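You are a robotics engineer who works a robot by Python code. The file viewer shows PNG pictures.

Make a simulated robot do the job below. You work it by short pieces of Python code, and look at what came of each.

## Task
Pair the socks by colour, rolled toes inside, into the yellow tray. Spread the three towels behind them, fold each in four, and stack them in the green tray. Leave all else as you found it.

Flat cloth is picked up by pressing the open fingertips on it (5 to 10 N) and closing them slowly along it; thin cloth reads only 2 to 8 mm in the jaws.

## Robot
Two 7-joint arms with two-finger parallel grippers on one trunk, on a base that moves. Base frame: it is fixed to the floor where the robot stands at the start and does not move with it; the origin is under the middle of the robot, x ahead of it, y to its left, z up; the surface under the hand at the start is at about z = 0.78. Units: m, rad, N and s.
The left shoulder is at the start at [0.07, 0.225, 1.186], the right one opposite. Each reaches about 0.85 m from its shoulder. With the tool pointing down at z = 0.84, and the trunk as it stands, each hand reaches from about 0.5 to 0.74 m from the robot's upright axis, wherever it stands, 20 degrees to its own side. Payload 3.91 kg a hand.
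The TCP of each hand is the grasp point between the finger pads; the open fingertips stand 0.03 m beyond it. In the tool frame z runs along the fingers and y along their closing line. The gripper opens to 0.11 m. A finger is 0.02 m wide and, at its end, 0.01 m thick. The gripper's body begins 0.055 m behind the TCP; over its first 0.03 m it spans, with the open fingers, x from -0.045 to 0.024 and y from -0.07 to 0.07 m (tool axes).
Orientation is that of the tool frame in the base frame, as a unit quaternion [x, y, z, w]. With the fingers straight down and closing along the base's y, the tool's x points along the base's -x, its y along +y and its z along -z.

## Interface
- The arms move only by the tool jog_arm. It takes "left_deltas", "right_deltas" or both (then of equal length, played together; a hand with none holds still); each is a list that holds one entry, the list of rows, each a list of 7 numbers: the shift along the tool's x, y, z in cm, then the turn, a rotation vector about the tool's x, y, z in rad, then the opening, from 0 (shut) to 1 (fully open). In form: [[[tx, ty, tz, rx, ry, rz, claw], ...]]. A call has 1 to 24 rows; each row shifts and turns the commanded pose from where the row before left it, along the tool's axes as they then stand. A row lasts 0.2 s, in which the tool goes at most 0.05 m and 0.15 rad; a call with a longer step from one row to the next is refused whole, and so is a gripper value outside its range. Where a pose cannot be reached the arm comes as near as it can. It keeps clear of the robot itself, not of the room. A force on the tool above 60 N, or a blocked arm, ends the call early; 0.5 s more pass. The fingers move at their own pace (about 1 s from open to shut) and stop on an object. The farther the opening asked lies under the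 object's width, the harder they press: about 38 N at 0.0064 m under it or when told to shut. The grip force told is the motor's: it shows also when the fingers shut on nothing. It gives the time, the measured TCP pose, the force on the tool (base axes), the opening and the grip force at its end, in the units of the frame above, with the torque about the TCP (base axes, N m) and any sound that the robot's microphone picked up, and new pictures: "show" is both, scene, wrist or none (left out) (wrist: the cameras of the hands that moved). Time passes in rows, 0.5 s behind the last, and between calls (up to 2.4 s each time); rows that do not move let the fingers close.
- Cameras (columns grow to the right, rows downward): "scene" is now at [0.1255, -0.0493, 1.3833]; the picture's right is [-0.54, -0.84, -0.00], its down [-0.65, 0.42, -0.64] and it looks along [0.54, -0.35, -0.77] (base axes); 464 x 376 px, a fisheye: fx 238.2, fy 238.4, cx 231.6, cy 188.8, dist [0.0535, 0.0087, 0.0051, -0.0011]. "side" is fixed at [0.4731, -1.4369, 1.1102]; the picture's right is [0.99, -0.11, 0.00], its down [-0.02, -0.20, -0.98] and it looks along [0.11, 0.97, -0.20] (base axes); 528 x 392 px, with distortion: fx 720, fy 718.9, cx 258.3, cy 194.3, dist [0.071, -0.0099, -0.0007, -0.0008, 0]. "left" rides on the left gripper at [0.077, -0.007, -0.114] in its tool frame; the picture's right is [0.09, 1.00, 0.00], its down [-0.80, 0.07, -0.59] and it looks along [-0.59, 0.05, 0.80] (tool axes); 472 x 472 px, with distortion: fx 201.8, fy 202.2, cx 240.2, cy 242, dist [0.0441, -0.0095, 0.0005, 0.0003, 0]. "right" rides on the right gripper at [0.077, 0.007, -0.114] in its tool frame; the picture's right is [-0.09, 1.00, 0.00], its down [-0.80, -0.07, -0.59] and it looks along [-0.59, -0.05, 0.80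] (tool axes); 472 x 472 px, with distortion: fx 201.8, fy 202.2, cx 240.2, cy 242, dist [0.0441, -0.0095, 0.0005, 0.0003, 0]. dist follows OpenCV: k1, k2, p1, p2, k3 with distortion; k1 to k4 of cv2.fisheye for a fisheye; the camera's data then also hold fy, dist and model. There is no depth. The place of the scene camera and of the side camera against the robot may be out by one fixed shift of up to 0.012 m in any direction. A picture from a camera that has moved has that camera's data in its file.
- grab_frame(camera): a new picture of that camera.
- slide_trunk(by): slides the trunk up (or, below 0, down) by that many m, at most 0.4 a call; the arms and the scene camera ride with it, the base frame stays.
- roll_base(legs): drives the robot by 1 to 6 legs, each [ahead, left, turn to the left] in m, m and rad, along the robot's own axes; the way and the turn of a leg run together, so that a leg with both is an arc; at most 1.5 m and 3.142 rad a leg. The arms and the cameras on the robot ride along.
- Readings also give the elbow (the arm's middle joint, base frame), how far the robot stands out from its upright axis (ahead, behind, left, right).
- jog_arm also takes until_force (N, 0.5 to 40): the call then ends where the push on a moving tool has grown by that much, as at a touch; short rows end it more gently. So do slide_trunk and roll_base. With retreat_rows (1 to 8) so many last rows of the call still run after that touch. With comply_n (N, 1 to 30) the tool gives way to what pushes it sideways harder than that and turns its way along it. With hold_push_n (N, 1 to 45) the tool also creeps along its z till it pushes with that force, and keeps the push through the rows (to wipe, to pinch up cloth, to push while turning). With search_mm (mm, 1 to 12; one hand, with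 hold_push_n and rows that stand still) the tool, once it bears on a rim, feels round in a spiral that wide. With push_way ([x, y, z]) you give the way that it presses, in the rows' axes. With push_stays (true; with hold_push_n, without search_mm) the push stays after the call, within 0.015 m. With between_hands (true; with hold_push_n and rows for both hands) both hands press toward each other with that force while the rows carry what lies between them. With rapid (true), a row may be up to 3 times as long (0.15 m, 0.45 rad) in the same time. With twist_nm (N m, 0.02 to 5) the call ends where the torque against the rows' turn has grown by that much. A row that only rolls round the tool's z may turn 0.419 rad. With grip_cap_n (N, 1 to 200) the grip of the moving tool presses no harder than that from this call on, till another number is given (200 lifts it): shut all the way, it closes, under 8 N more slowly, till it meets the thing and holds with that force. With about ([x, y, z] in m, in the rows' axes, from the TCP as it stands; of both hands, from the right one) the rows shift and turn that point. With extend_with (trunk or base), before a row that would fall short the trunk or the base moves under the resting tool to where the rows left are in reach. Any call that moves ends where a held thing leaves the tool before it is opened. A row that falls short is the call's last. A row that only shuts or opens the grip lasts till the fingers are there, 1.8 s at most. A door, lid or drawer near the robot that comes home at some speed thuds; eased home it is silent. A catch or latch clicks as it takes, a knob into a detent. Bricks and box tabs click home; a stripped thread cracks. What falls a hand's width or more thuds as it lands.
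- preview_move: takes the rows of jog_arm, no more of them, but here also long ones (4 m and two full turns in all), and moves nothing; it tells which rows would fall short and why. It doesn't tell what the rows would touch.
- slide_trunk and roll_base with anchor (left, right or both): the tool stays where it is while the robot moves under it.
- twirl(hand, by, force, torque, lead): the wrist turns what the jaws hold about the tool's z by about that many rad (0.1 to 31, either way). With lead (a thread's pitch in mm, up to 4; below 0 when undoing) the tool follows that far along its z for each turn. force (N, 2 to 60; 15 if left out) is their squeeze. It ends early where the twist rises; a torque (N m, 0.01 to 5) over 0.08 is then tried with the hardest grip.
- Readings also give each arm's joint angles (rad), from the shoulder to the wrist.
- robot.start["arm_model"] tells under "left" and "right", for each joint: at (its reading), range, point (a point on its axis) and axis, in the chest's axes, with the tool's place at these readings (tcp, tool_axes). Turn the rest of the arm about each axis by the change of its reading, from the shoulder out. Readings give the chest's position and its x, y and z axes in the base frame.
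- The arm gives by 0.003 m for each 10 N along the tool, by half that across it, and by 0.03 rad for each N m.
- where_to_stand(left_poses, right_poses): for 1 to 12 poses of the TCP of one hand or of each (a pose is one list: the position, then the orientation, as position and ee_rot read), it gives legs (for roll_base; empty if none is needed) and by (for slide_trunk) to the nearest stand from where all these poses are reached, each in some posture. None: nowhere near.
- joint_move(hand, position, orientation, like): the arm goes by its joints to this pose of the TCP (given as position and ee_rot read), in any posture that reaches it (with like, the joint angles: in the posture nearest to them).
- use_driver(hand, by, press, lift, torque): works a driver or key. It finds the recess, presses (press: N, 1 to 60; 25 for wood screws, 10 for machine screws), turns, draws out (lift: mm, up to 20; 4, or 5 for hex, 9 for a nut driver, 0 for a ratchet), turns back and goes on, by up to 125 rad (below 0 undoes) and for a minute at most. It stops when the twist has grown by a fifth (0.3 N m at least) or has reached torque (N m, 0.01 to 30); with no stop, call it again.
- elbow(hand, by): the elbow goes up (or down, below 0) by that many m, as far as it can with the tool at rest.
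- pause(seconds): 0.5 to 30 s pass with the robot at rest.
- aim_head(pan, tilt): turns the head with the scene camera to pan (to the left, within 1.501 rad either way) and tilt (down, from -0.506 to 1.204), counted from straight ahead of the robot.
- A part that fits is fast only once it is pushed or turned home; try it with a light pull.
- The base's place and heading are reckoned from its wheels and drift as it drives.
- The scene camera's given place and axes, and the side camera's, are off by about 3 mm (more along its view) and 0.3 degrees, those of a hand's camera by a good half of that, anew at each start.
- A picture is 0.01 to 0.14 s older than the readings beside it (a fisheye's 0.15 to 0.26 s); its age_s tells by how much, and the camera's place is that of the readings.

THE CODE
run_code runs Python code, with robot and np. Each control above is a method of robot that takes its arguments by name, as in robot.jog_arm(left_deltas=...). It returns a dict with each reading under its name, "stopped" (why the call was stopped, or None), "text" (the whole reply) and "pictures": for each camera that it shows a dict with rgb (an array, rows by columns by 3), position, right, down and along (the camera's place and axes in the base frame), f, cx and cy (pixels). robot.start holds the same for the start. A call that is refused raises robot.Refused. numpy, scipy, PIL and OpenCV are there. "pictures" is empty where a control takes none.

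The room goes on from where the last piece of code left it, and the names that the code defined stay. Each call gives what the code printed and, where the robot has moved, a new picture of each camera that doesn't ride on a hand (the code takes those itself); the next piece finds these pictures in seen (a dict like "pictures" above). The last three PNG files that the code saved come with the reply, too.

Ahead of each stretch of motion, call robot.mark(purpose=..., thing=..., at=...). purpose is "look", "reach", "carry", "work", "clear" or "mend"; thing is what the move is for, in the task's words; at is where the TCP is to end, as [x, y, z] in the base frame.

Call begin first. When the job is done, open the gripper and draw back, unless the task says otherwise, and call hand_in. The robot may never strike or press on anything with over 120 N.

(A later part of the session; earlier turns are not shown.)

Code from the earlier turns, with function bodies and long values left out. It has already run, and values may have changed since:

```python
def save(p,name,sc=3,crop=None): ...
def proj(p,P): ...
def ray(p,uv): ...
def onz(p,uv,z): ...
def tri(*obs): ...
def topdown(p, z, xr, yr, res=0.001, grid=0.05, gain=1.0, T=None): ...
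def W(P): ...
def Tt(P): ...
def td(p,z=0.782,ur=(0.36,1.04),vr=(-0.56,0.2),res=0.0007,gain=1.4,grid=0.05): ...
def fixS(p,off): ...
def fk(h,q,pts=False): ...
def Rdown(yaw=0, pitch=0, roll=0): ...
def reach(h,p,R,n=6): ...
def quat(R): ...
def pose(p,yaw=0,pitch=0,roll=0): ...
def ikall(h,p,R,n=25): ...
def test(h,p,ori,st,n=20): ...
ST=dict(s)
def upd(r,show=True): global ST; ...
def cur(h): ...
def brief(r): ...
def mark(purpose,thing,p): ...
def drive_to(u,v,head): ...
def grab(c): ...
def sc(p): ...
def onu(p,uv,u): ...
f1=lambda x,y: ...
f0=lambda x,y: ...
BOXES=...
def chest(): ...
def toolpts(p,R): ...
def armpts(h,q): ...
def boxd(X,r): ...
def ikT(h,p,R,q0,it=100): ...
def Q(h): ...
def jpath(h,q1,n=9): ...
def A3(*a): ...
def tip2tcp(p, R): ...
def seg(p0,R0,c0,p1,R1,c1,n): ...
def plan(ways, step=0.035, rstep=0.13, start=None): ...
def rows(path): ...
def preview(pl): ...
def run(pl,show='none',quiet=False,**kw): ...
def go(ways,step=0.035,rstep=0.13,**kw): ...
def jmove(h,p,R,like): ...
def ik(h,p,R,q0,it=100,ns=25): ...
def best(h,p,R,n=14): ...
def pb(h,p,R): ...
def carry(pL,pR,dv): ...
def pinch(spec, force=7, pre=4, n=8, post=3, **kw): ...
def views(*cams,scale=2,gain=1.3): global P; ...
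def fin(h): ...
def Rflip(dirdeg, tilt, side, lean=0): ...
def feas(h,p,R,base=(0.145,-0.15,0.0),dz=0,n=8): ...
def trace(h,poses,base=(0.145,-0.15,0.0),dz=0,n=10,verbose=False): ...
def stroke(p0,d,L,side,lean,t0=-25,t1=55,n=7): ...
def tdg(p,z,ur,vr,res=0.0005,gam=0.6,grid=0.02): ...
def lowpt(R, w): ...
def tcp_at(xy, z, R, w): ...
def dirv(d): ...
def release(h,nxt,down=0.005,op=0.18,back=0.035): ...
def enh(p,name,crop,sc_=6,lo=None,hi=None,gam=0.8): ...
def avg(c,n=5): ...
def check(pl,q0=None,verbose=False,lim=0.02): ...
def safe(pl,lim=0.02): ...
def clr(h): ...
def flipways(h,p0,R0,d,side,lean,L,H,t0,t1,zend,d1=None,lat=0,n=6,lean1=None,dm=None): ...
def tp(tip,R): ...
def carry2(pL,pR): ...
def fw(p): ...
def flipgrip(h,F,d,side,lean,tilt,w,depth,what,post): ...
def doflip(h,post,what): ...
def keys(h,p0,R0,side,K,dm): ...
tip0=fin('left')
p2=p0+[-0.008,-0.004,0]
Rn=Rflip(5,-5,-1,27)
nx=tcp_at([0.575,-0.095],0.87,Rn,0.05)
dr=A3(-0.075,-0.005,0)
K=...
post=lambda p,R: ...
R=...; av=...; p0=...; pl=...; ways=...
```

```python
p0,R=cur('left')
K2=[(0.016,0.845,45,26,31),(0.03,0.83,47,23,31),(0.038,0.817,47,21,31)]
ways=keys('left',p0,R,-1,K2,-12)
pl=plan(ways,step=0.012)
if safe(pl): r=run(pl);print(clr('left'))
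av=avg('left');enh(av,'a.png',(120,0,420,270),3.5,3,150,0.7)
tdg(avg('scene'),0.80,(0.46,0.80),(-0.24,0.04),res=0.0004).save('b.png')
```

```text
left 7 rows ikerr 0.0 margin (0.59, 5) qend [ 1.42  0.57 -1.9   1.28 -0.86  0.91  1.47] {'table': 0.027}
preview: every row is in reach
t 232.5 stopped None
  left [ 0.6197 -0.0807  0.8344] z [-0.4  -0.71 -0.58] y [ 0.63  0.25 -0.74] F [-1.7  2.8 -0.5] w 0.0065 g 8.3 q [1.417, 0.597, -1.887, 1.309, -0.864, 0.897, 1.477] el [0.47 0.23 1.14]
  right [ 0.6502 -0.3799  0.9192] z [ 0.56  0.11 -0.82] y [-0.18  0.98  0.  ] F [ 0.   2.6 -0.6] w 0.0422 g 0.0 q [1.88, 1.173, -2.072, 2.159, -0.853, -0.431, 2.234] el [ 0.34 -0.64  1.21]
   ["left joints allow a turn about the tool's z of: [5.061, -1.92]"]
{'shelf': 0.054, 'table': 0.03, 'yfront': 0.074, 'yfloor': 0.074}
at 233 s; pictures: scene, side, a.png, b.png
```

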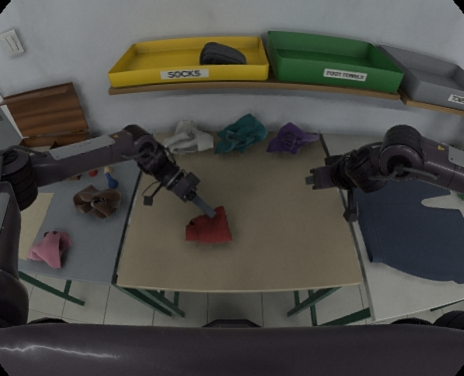

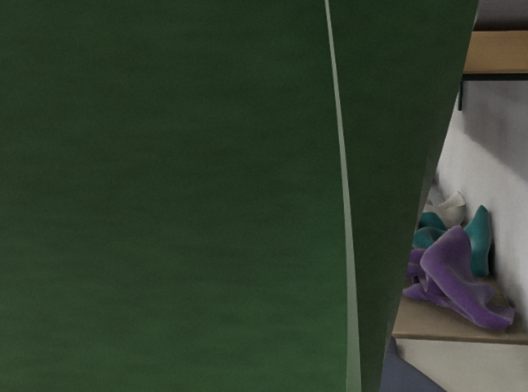

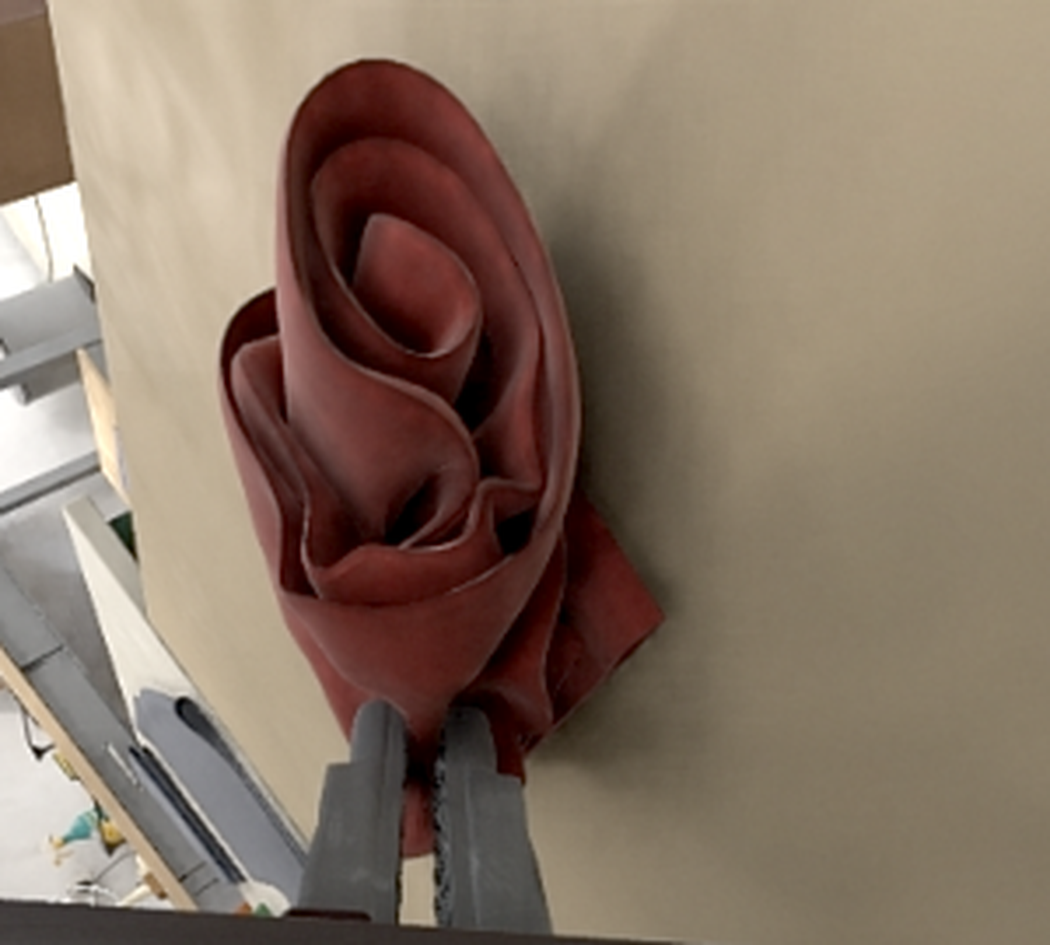

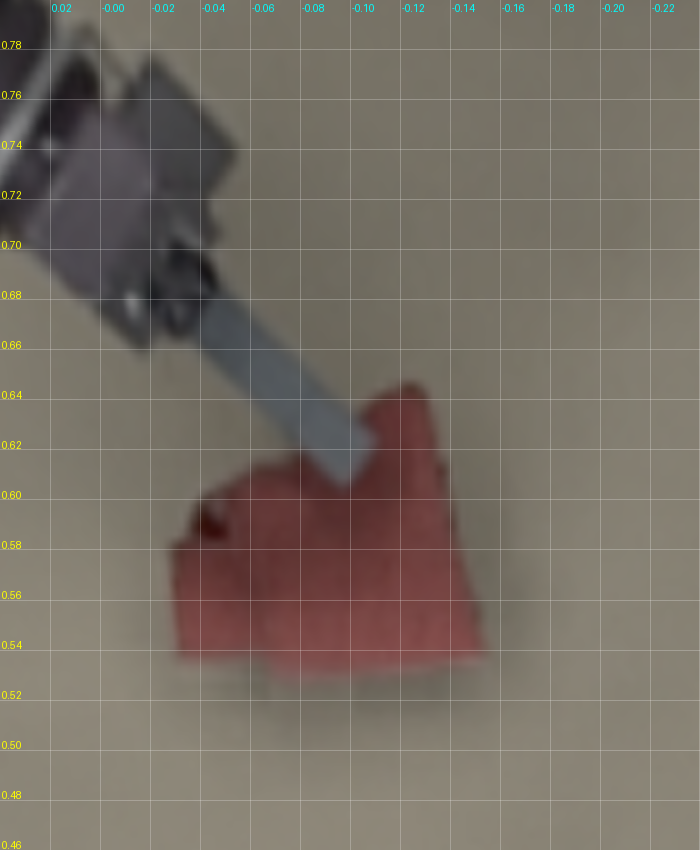

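```python
p0,R=cur('left')
p2=p0+[0.004,0,-0.005]
Rn=Rflip(5,-8,-1,27);nx=tcp_at([0.56,-0.092],0.865,Rn,0.05)
ways=[{'left':(p2,R,None),'n':2},{'left':(None,None,0.2),'n':3},{'left':(p2+[0.01,0.024,0.02],None,0.25),'n':3},{'left':(p2+[-0.01,0.02,0.055],Rflip(14,25,-1,30),0.4)},{'left':(nx,Rn,0.46)}]
pl=plan(ways)
mark('reach','red socks, roll',nx)
if safe(pl): r=run(pl)
av=avg('left');enh(av,'a.png',(140,0,472,260),3.5,3,150,0.7)
tdg(av,0.79,(0.46,0.72),(-0.22,0.02),res=0.0004,gam=0.8).save('b.png')
tdg(avg('scene'),0.79,(0.46,0.72),(-0.22,0.02),res=0.0004).save('c.png')
```

```text
left 17 rows ikerr 0.0 margin (0.35, 4) qend [ 1.56  0.87 -1.74  2.16 -0.94 -0.12  1.28] {'shelf': 0.031, 'table': 0.021, 'yfront': 0.048, 'yfloor': 0.048}
preview: every row is in reach
t 236.8 stopped None
  left [ 0.5552 -0.0874  0.9011] z [ 0.17 -0.44 -0.88] y [0.99 0.09 0.15] F [0.4 2.1 0.1] w 0.0496 g 0.0 q [1.733, 0.86, -1.943, 2.187, -0.813, -0.098, 1.314] el [0.42 0.29 1.21]
  right [ 0.6502 -0.3797  0.9192] z [ 0.56  0.11 -0.82] y [-0.18  0.98  0.  ] F [0.2 1.9 0.2] w 0.0422 g 0.0 q [1.873, 1.171, -2.075, 2.154, -0.843, -0.435, 2.229] el [ 0.34 -0.64  1.22]
   ["left joints allow a turn about the tool's z of: [4.538, -1.745]"]
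at 237 s; pictures: scene, side, a.png, b.png, c.png
```

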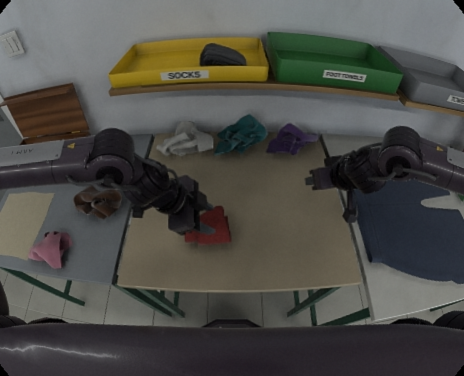

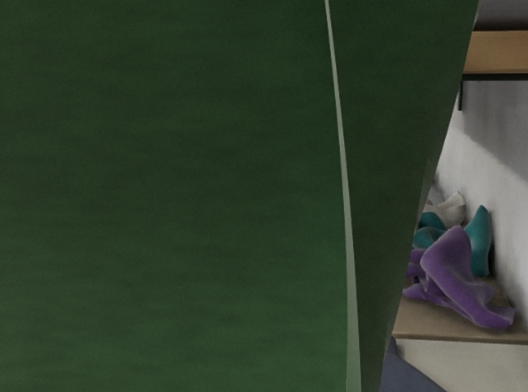

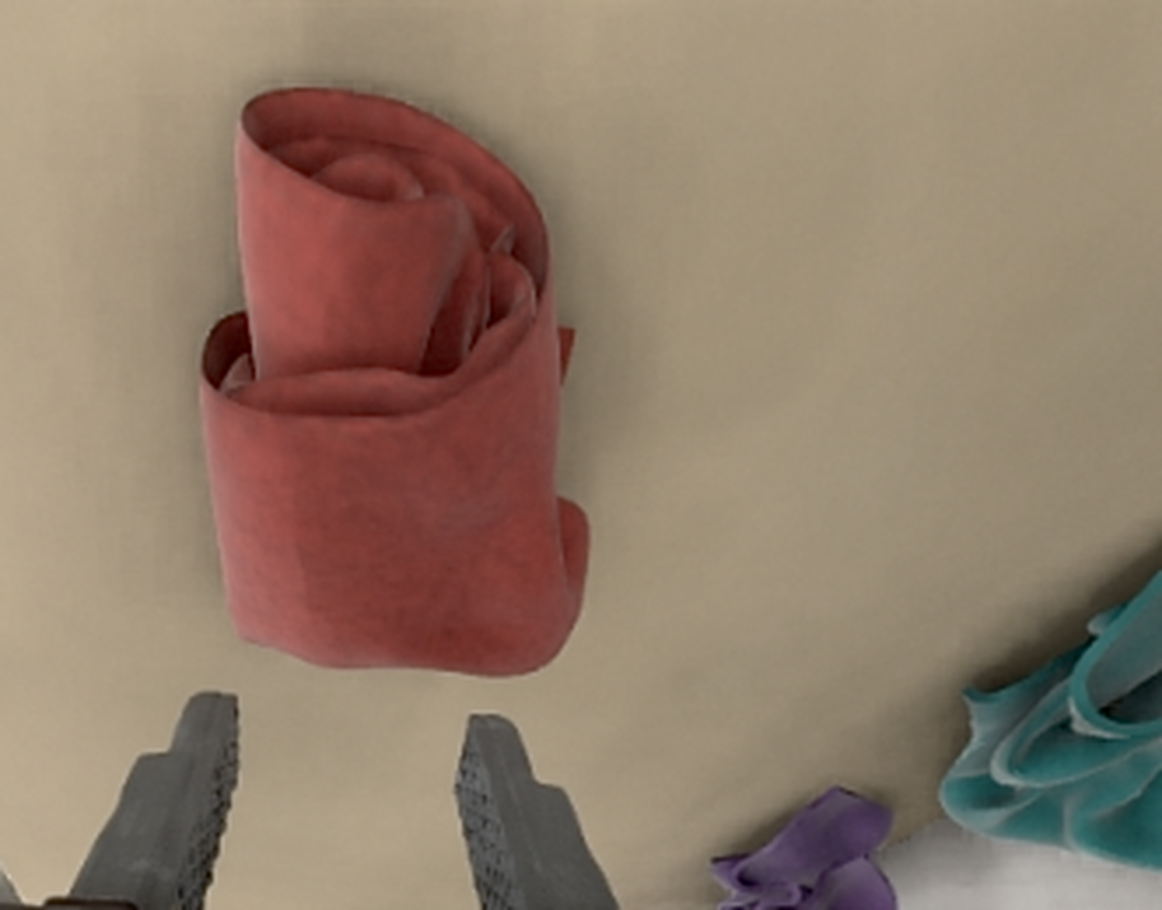

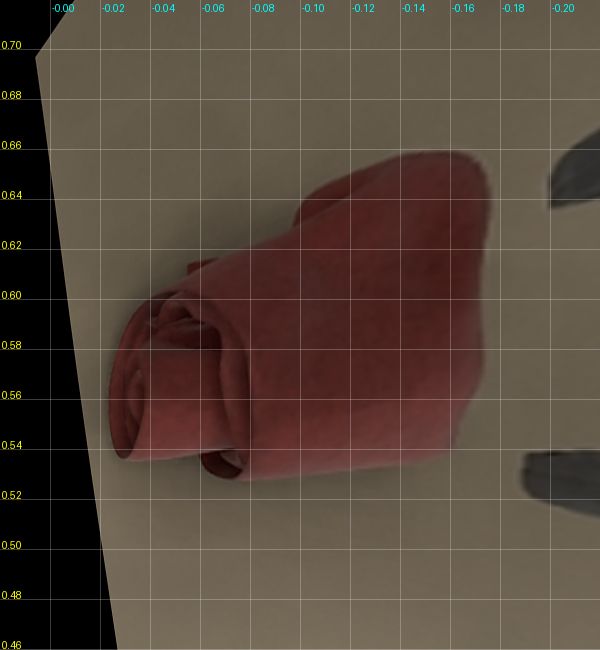

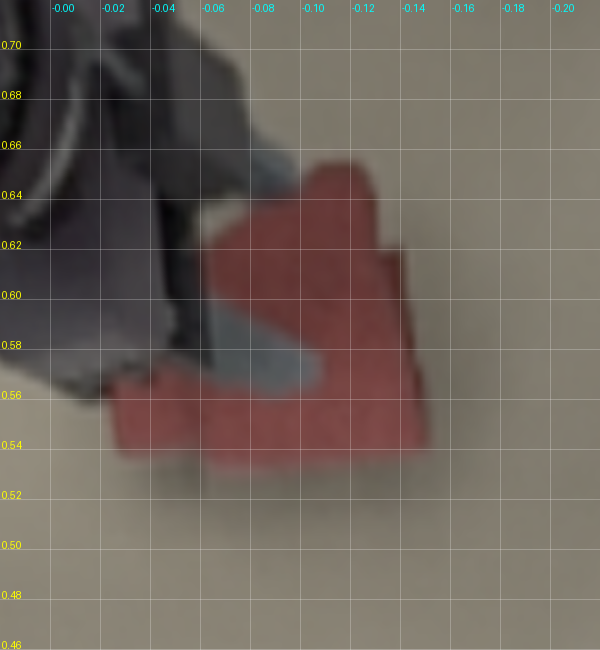

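```python
import inspect
print(BOXES)
views('left')
```

```text
{'shelf': ([0.748, -1.3, 1.1], [1.02, 0.14, 1.128]), 'wall': ([1.01, -2, 0], [1.2, 2, 2.5]), 'table': ([0.41, -1.3, 0.6], [1.02, 1.0, 0.78]), 'yfront': ([0.755, -0.237, 1.12], [0.765, 0.128, 1.165]), 'gfront': ([0.755, -0.567, 1.12], [0.765, -0.253, 1.188]), 'gleft': ([0.755, -0.26, 1.12], [0.96, -0.25, 1.188]), 'gright': ([0.755, -0.57, 1.12], [0.96, -0.56, 1.188]), 'yleft': ([0.755, 0.12, 1.12], [0.96, 0.13, 1.165]), 'yright': ([0.755, -0.238, 1.12], [0.96, -0.23, 1.165]), 'gback': ([0.945, -0.567, 1.12], [0.96, -0.253, 1.188]), 'yback': ([0.945, -0.237, 1.12], [0.96, 0.128, 1.165]), 'yfloor': ([0.755, -0.237, 1.12], [0.96, 0.128, 1.131])}
at 237 s; pictures: a.png
```

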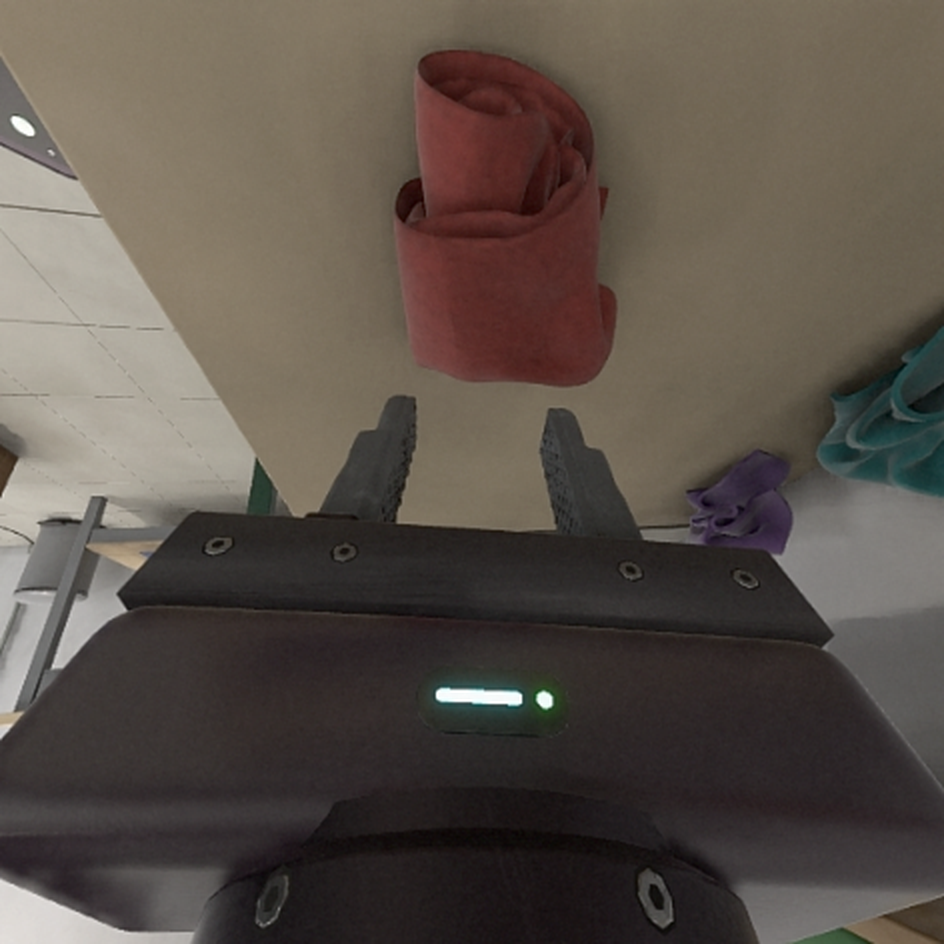

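```python
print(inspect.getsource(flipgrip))
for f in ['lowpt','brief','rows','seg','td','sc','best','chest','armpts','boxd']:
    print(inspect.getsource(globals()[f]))
views('scene','side')
save(tdg(avg('scene'),0.80,(0.42,0.75),(-0.25,0.1)),'c.png',1)
```

```text
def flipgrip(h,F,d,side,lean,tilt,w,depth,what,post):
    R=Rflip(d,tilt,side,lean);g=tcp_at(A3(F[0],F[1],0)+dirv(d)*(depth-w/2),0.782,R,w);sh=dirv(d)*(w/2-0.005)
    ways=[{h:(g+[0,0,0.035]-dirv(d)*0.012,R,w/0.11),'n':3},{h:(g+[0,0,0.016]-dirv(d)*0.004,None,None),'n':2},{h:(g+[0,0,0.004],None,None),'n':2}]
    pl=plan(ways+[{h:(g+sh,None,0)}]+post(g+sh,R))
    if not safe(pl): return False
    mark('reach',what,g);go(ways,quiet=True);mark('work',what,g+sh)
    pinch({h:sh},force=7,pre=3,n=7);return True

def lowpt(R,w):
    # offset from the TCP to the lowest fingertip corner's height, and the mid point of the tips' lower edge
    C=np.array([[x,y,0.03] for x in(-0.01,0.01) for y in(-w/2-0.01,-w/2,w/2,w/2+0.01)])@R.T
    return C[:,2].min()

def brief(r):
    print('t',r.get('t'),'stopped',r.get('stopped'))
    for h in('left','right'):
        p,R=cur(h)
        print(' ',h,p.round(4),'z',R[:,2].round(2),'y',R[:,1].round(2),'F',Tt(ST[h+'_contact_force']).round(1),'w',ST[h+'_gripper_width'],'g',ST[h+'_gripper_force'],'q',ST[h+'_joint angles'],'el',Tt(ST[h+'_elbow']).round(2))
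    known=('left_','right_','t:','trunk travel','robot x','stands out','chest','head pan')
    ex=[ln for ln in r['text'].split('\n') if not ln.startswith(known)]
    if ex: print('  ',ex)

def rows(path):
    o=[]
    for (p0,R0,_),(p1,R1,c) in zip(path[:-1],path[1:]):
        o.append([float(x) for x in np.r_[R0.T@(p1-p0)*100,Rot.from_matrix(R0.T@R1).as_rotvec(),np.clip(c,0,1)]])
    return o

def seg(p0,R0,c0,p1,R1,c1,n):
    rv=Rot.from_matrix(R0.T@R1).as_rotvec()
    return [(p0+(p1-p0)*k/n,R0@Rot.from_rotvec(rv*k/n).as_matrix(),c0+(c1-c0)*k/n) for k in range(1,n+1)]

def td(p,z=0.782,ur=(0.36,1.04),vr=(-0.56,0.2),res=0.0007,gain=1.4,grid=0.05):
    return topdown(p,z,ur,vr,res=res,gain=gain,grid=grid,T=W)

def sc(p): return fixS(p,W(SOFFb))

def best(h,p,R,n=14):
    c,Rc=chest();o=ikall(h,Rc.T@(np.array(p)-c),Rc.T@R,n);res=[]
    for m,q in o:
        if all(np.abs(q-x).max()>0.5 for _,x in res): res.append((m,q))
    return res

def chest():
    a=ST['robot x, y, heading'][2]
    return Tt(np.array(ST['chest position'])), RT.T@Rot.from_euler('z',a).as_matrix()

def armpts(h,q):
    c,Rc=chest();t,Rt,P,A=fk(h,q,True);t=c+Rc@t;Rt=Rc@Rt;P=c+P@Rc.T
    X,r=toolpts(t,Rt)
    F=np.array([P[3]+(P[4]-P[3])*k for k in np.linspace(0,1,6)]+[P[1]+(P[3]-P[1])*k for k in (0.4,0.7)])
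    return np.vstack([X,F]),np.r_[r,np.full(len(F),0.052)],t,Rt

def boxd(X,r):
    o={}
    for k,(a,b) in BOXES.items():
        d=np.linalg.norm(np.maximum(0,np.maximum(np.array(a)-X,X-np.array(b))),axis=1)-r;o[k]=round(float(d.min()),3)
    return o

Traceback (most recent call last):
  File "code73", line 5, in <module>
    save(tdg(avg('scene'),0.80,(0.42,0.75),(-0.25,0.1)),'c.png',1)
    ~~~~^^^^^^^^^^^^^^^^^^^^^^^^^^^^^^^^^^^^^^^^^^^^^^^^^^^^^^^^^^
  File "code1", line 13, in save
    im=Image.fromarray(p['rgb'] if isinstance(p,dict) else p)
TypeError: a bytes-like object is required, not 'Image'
at 237 s; pictures: a.png, b.png
```

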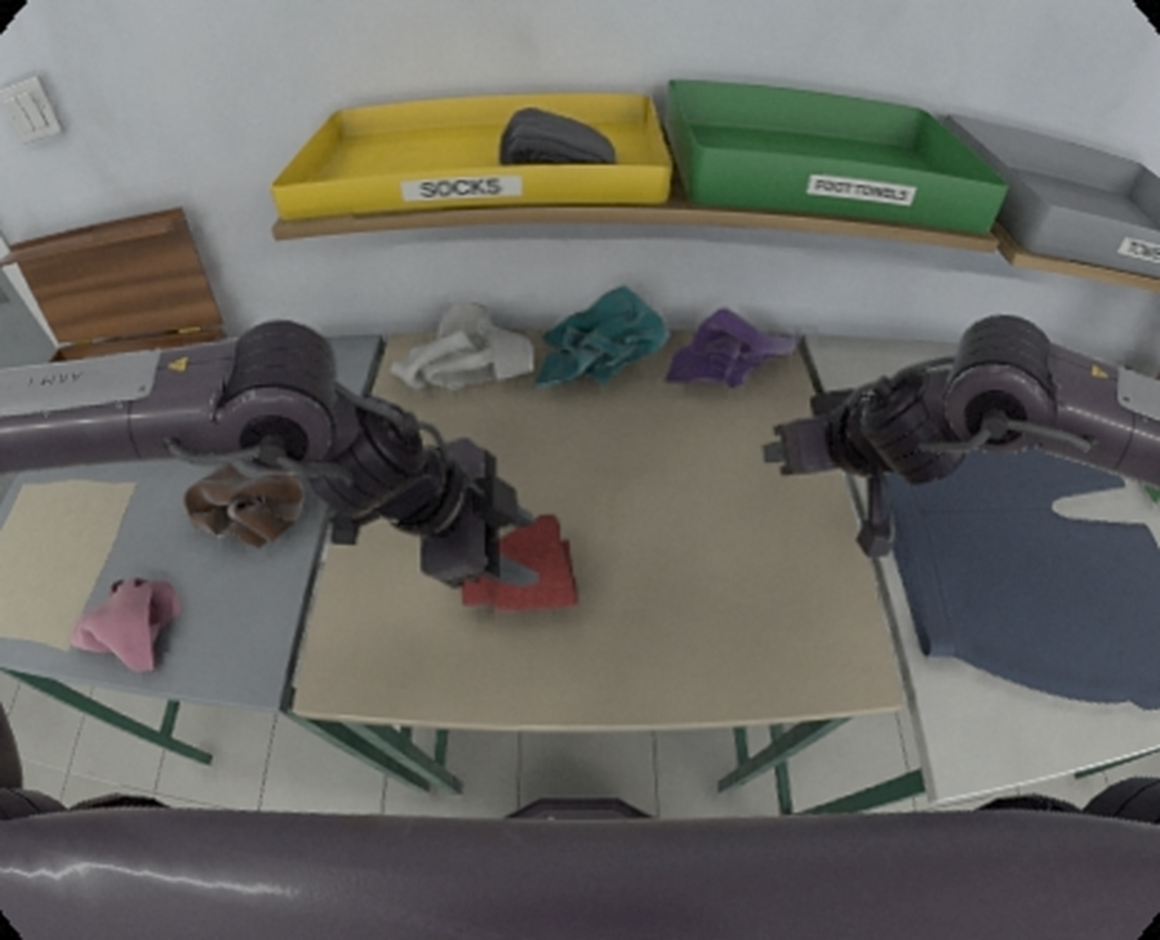

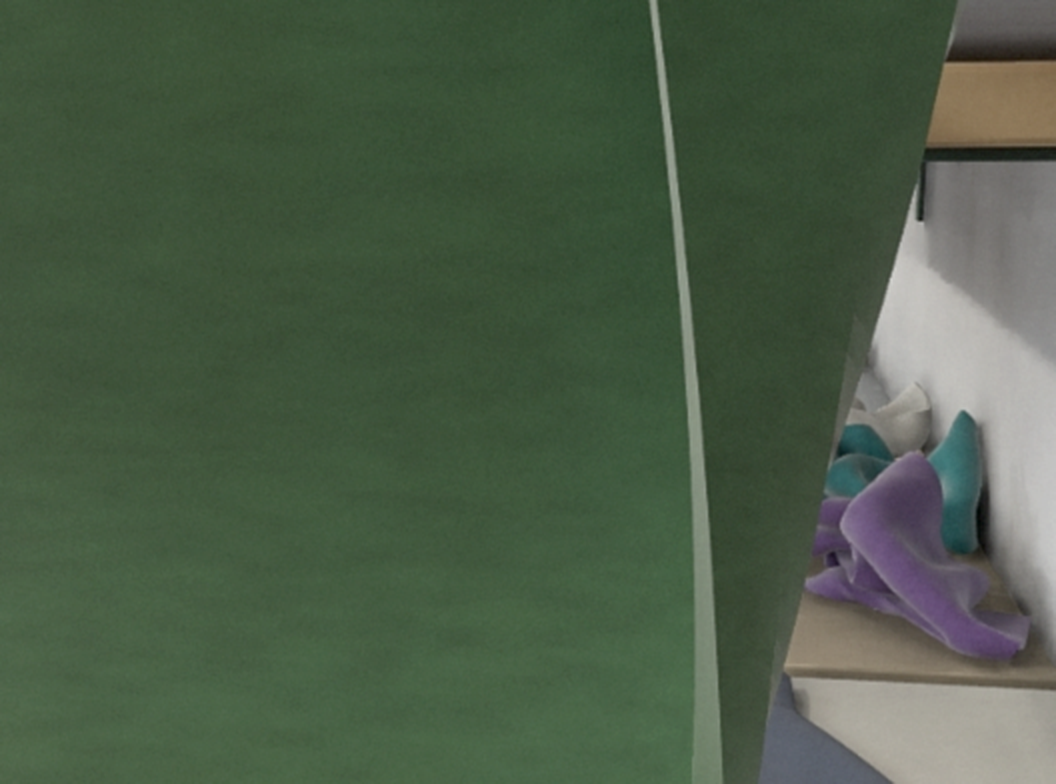

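```python
def post(p0,R0):
    R1=Rflip(10,5,-1,27);R2=Rflip(35,38,-1,33)
    return [{'left':(tp(A3(0.565,-0.09,0.825),R1),R1,None)},{'left':(tp(A3(0.60,-0.07,0.92),R2),R2,None)}]
ok=flipgrip('left',(0.533,-0.095),4,-1,26,-13,0.05,0.038,'red socks, roll',post)
views('left','scene')
```

```text
left 17 rows ikerr 0.0 margin (0.3, 4) qend [ 1.43  1.   -1.58  1.81 -0.9   0.55  1.76] {}
preview: every row is in reach
t 241.2 stopped None
  left [ 0.5581 -0.0897  0.8263] z [ 0.23 -0.43 -0.87] y [0.97 0.06 0.22] F [-3.4  2.2  7.1] w 0.0084 g 37.6 q [1.564, 0.806, -2.044, 2.094, -0.625, -0.286, 1.115] el [0.44 0.28 1.17]
  right [ 0.6497 -0.3798  0.9195] z [ 0.56  0.1  -0.82] y [-0.18  0.98  0.  ] F [0.5 2.  0.2] w 0.0422 g 0.0 q [1.871, 1.169, -2.075, 2.152, -0.843, -0.435, 2.229] el [ 0.34 -0.64  1.22]
   ["left joints allow a turn about the tool's z of: [4.363, -2.094]"]
at 241 s; pictures: scene, side, a.png, b.png
```

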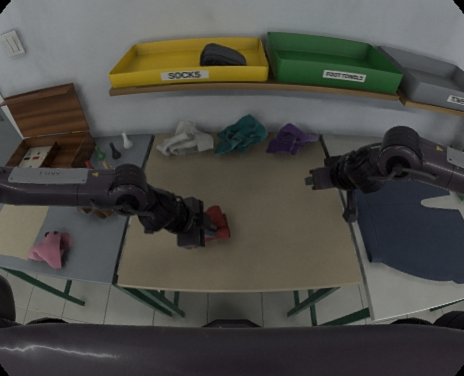

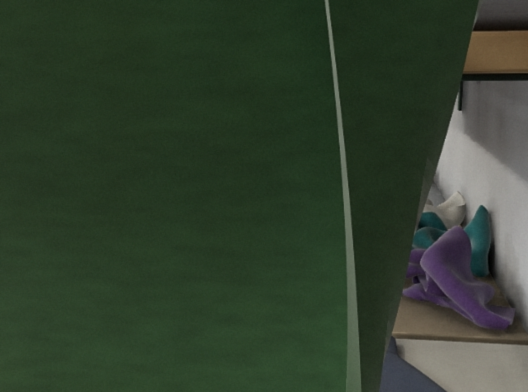

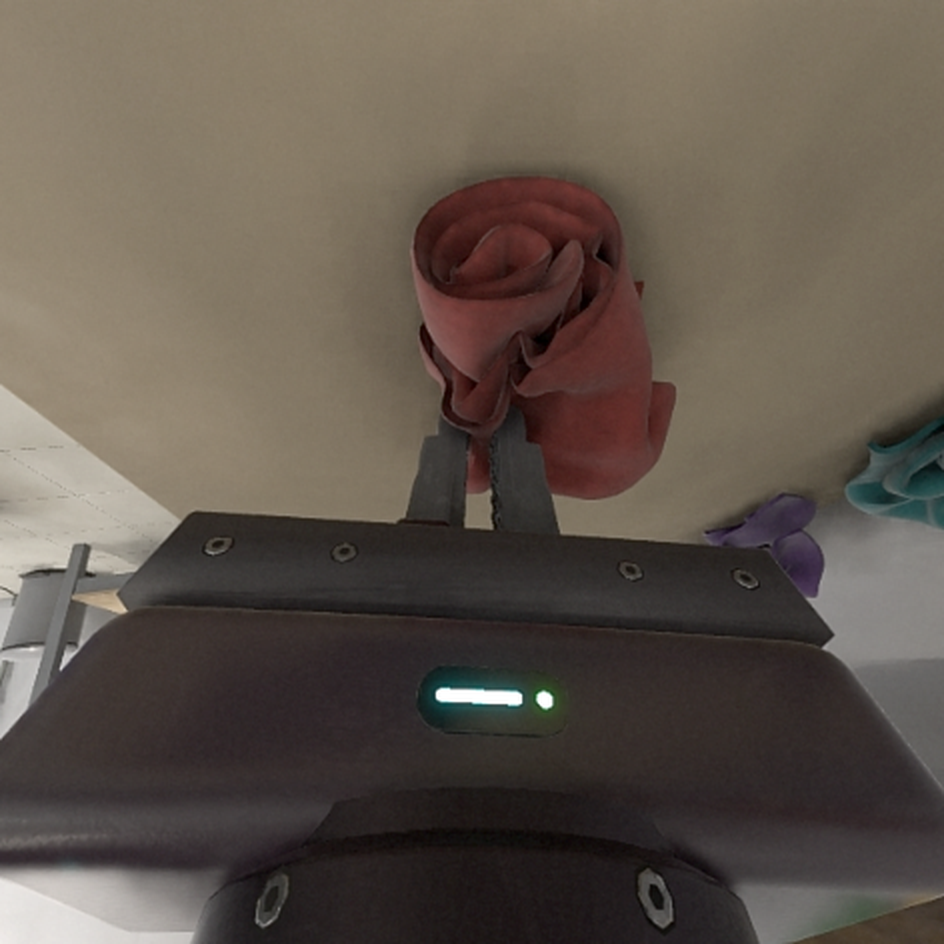

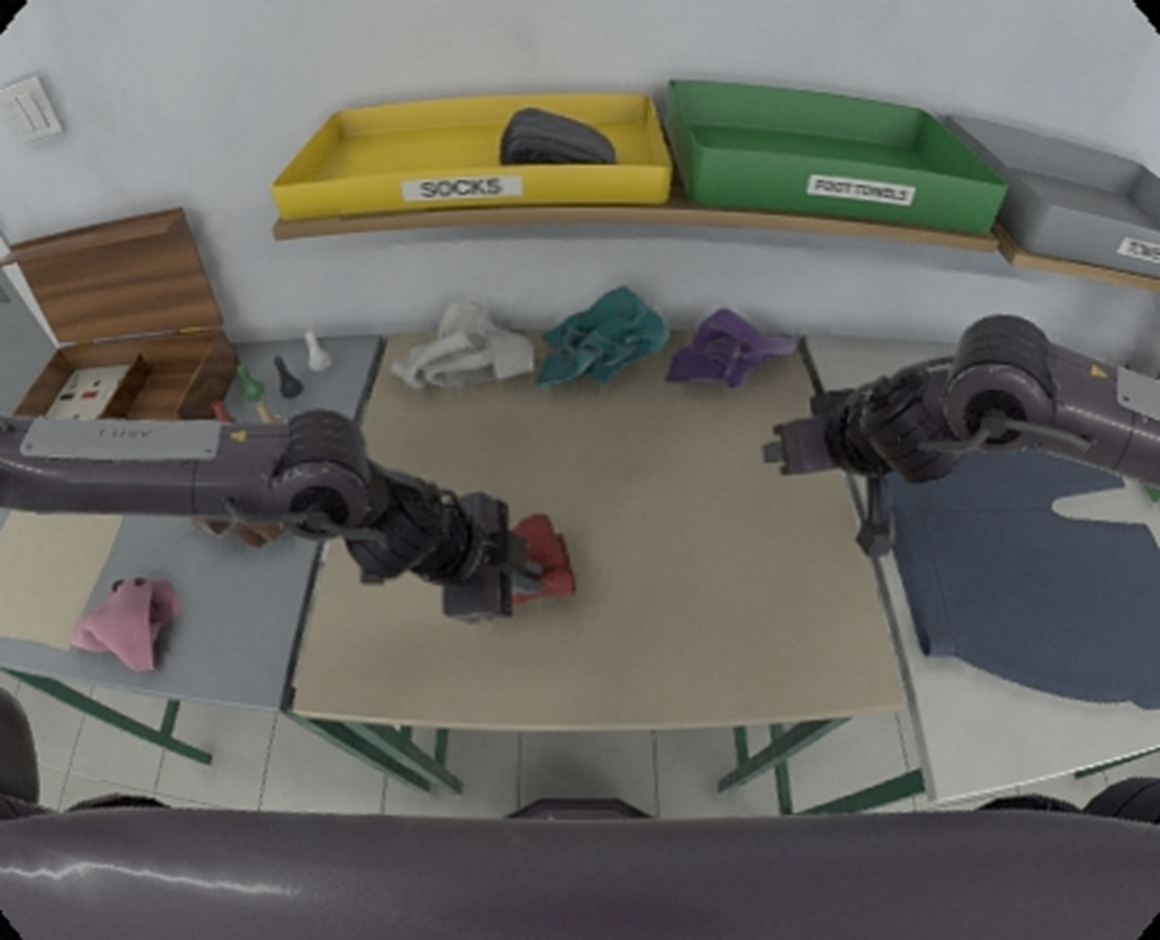

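```python
p0,R0=cur('left');ways=post(p0,R0);pl=plan(ways,step=0.02)
mark('carry','red socks, roll',ways[-1]['left'][0])
if safe(pl): run(pl)
views('left','scene','right')
```

```text
left 9 rows ikerr 0.0001 margin (0.48, 4) qend [ 1.43  0.99 -1.58  1.81 -0.9   0.55  1.76] {}
preview: every row is in reach
t 243.6 stopped None
  left [ 0.6037 -0.0472  0.9372] z [-0.11 -0.73 -0.67] y [ 0.65  0.46 -0.61] F [-1.5  2.1 -2.4] w 0.0071 g 32.2 q [1.573, 1.009, -1.763, 1.843, -0.794, 0.572, 1.808] el [0.39 0.32 1.18]
  right [ 0.6501 -0.3796  0.9194] z [ 0.56  0.11 -0.82] y [-0.18  0.98  0.  ] F [-0.8  1.2 -0.6] w 0.0422 g 0.1 q [1.871, 1.171, -2.075, 2.154, -0.843, -0.436, 2.229] el [ 0.34 -0.64  1.22]
   ["left joints allow a turn about the tool's z of: [5.061, -1.222]"]
at 245 s; pictures: scene, side, a.png, b.png, c.png
```

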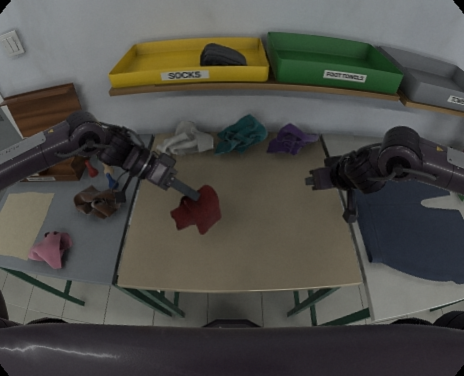

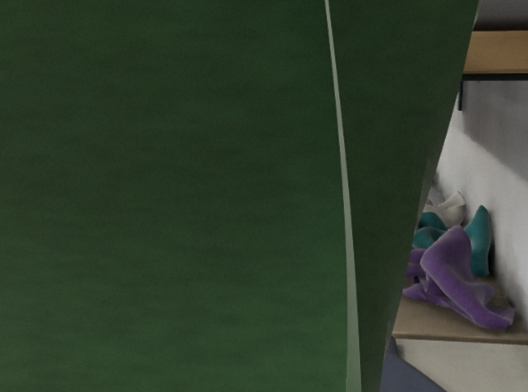

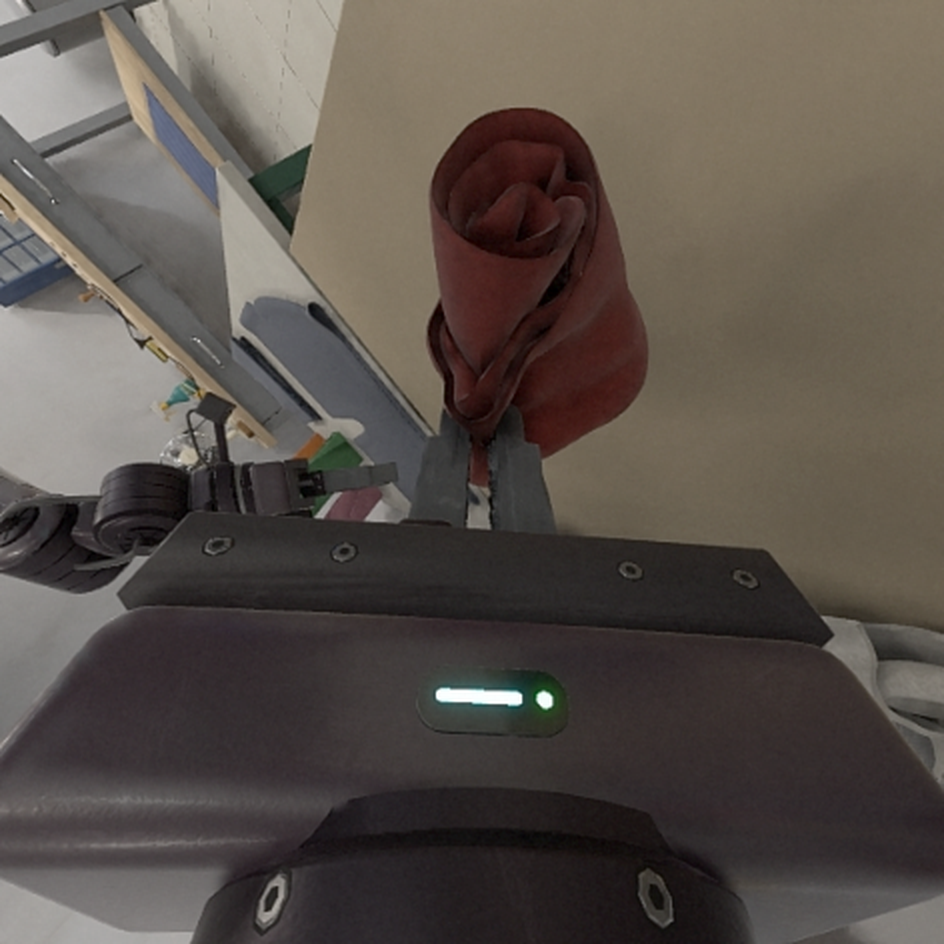

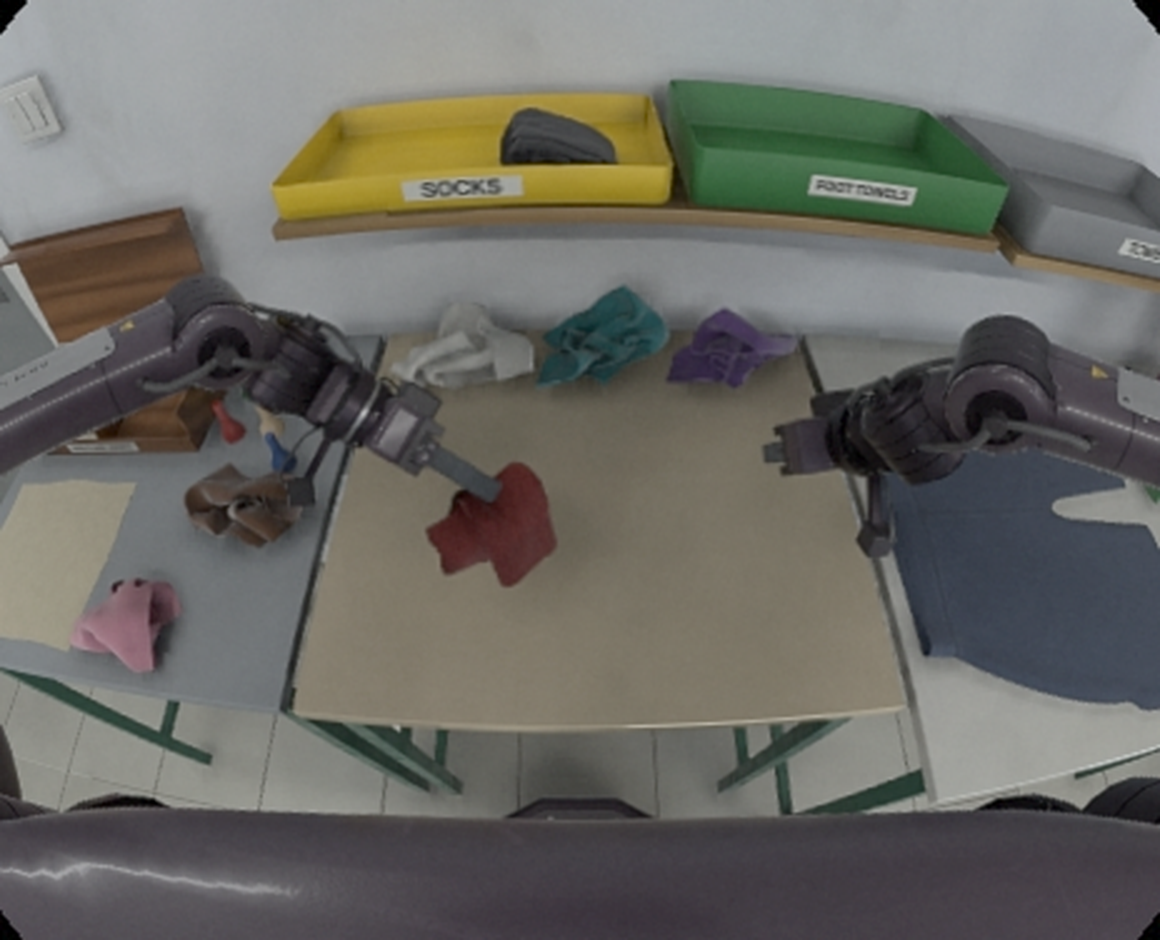

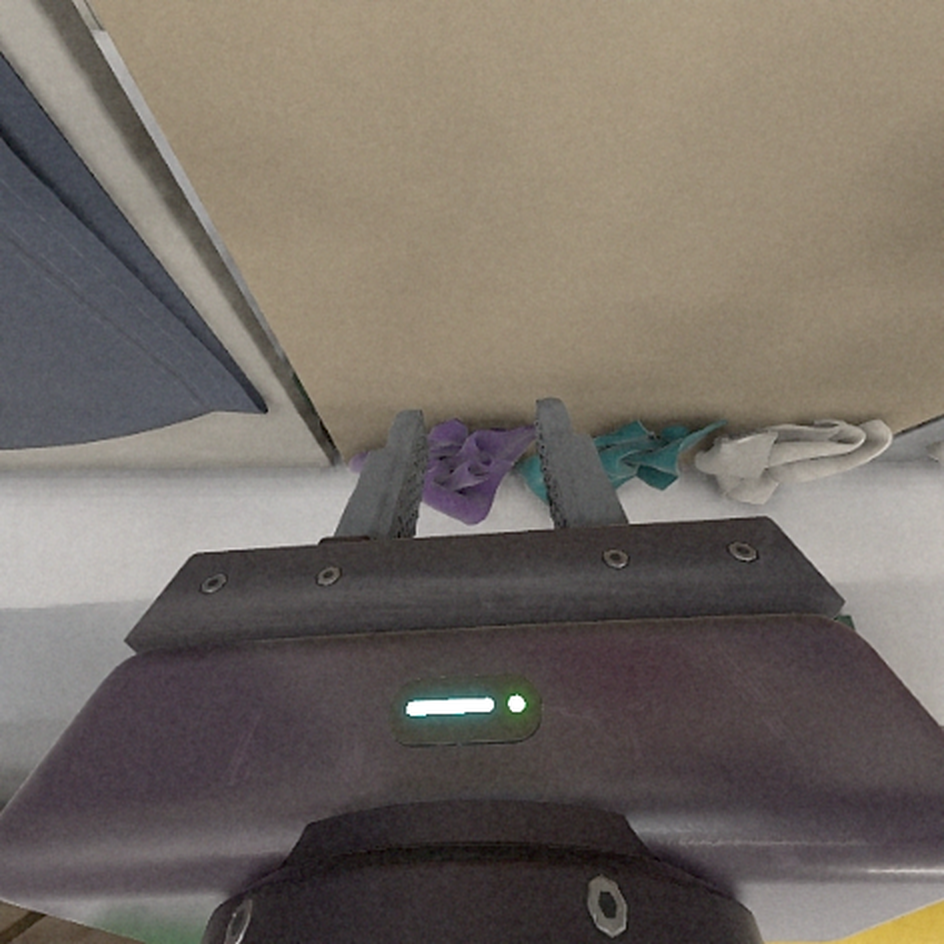

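```python
R1=Rflip(65,25,-1,40);R2=Rflip(80,22,-1,42)
ways=[{'left':(tp(A3(0.60,-0.02,1.10),R1),R1,None)},{'left':(tp(A3(0.645,0.0,1.26),R2),R2,None)},{'left':(tp(A3(0.75,0.005,1.305),R2),R2,None)},{'left':(tp(A3(0.82,0.01,1.295),R2),R2,None)},{'left':(tp(A3(0.862,0.01,1.27),R2),R2,None)}]
pl=plan(ways,step=0.03)
mark('carry','red socks, roll',ways[-1]['left'][0])
if safe(pl): run(pl)
views('left','scene')
```

```text
left 22 rows ikerr 0.0 margin (0.2, 4) qend [ 2.26  0.51 -1.86  1.03 -1.06  0.47  2.31] {}
preview: every row is in reach
t 250.4 stopped None
  left [0.8444 0.0235 1.2886] z [ 0.61 -0.39 -0.69] y [ 0.16  0.91 -0.38] F [-2.8  2.5 -0.6] w 0.0068 g 31.5 q [2.231, 0.545, -1.77, 1.038, -1.127, 0.414, 2.267] el [0.43 0.22 1.34]
  right [ 0.65   -0.3796  0.9193] z [ 0.56  0.11 -0.82] y [-0.18  0.98  0.  ] F [-1.3  2.3 -0.3] w 0.0422 g 0.1 q [1.873, 1.173, -2.075, 2.157, -0.845, -0.436, 2.231] el [ 0.34 -0.64  1.21]
   ["left joints allow a turn about the tool's z of: [5.76, -0.873]"]
at 251 s; pictures: scene, side, a.png, b.png
```

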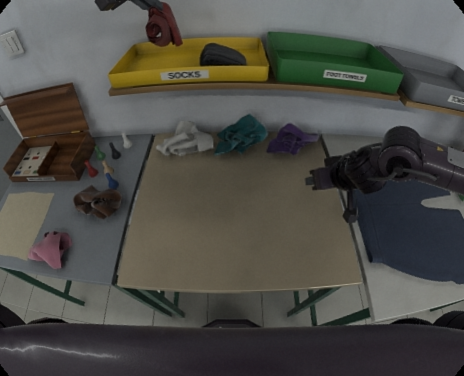

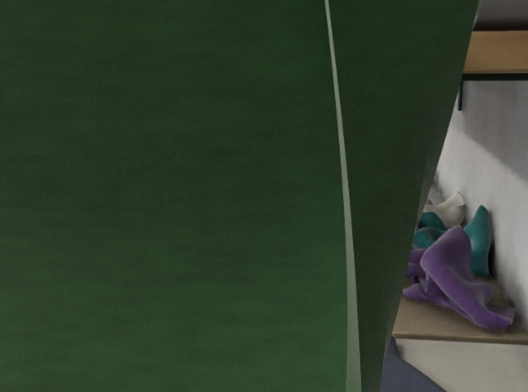

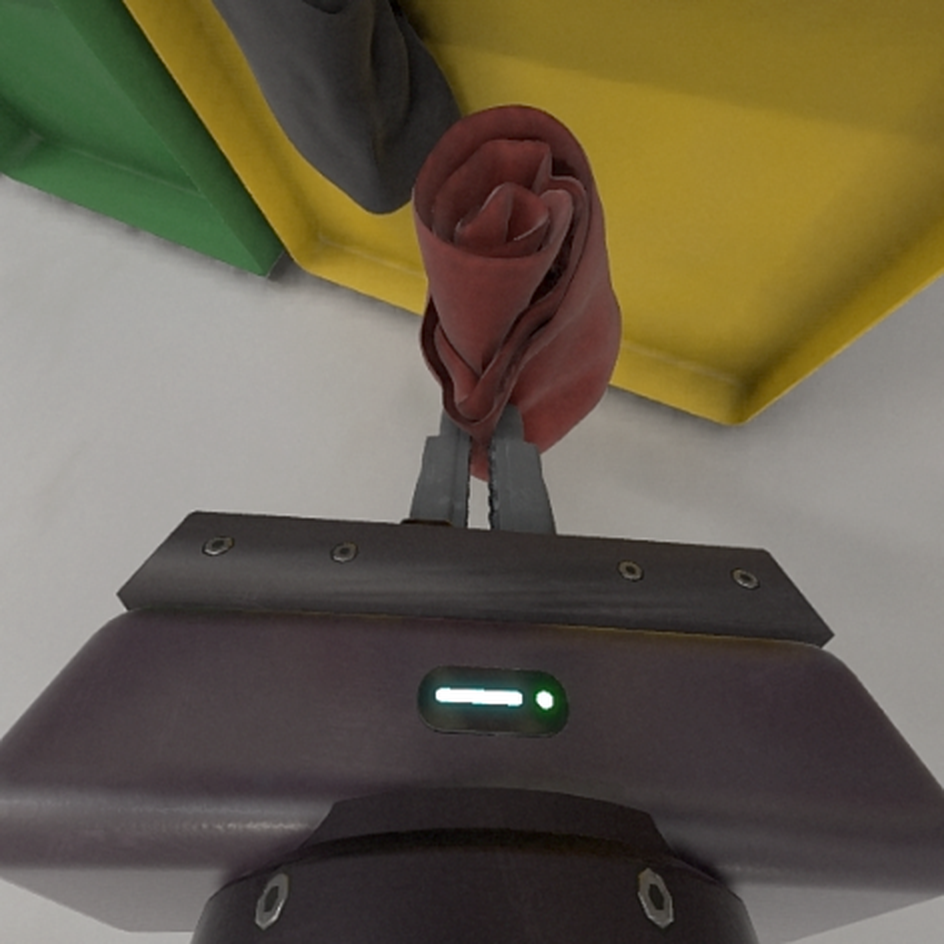

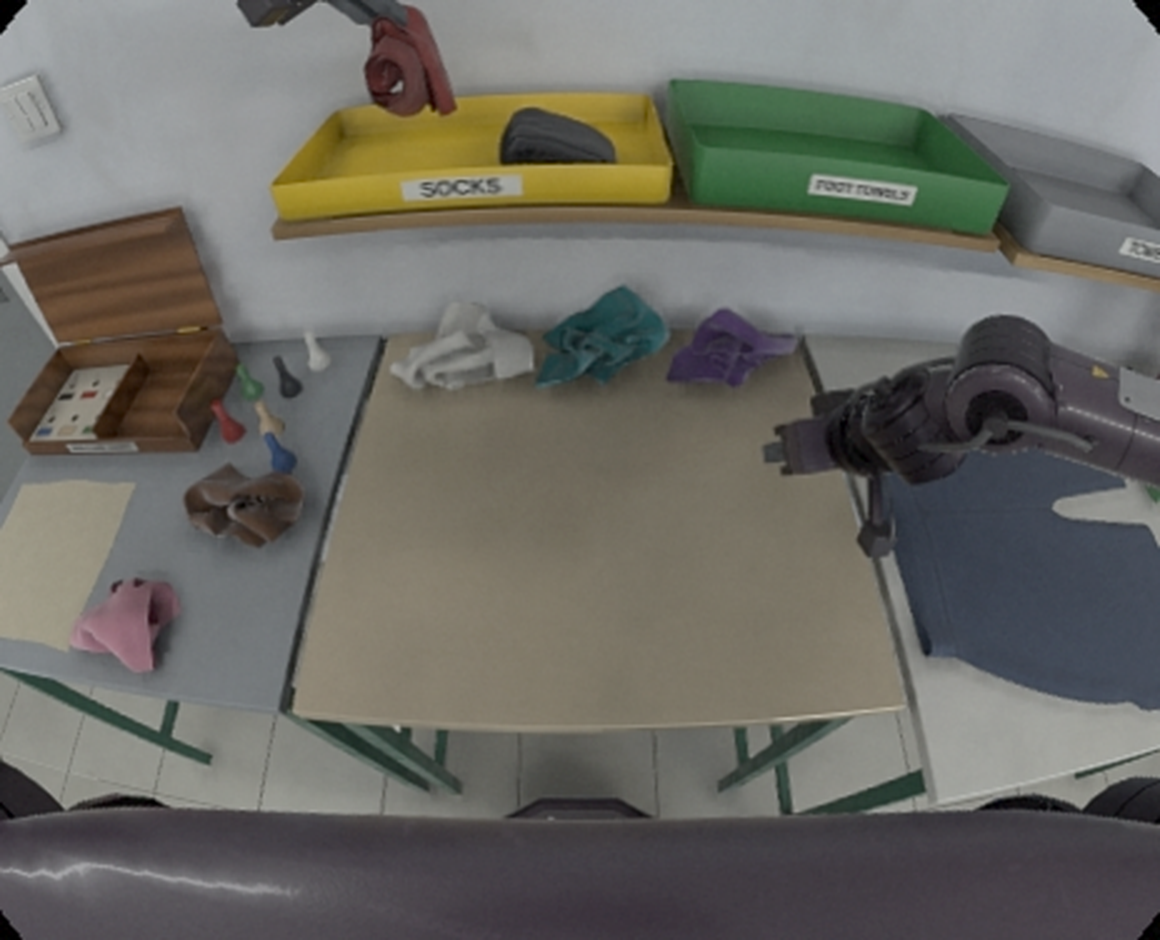

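```python
s=avg('scene');enh(s,'a.png',(120,0,260,90),7)
l=avg('left')
print('core near end', tri((s,(395/2.5,85/2.5)),(l,(505/2,200/2))))
for nm,uv in [('cuff',(447,113)),('bottom',(403,115)),('left',(365,75))]:
    for u in (0.80,0.85,0.9):
        print(nm,u,onu(s,(uv[0]/2.5,uv[1]/2.5),u).round(3))
```

```text
core near end (array([ 0.7821283 , -0.17912409,  1.22734324]), [0.0011392164127966616, 0.001139216412796633])
cuff 0.8 [[ 0.8   -0.04   1.199]]
cuff 0.85 [[ 0.85  -0.029  1.182]]
cuff 0.9 [[ 0.9   -0.018  1.165]]
bottom 0.8 [[0.8   0.    1.201]]
bottom 0.85 [[0.85  0.015 1.184]]
bottom 0.9 [[0.9   0.029 1.167]]
left 0.8 [[0.8   0.028 1.241]]
left 0.85 [[0.85  0.045 1.228]]
left 0.9 [[0.9   0.062 1.215]]
at 251 s; pictures: a.png
```

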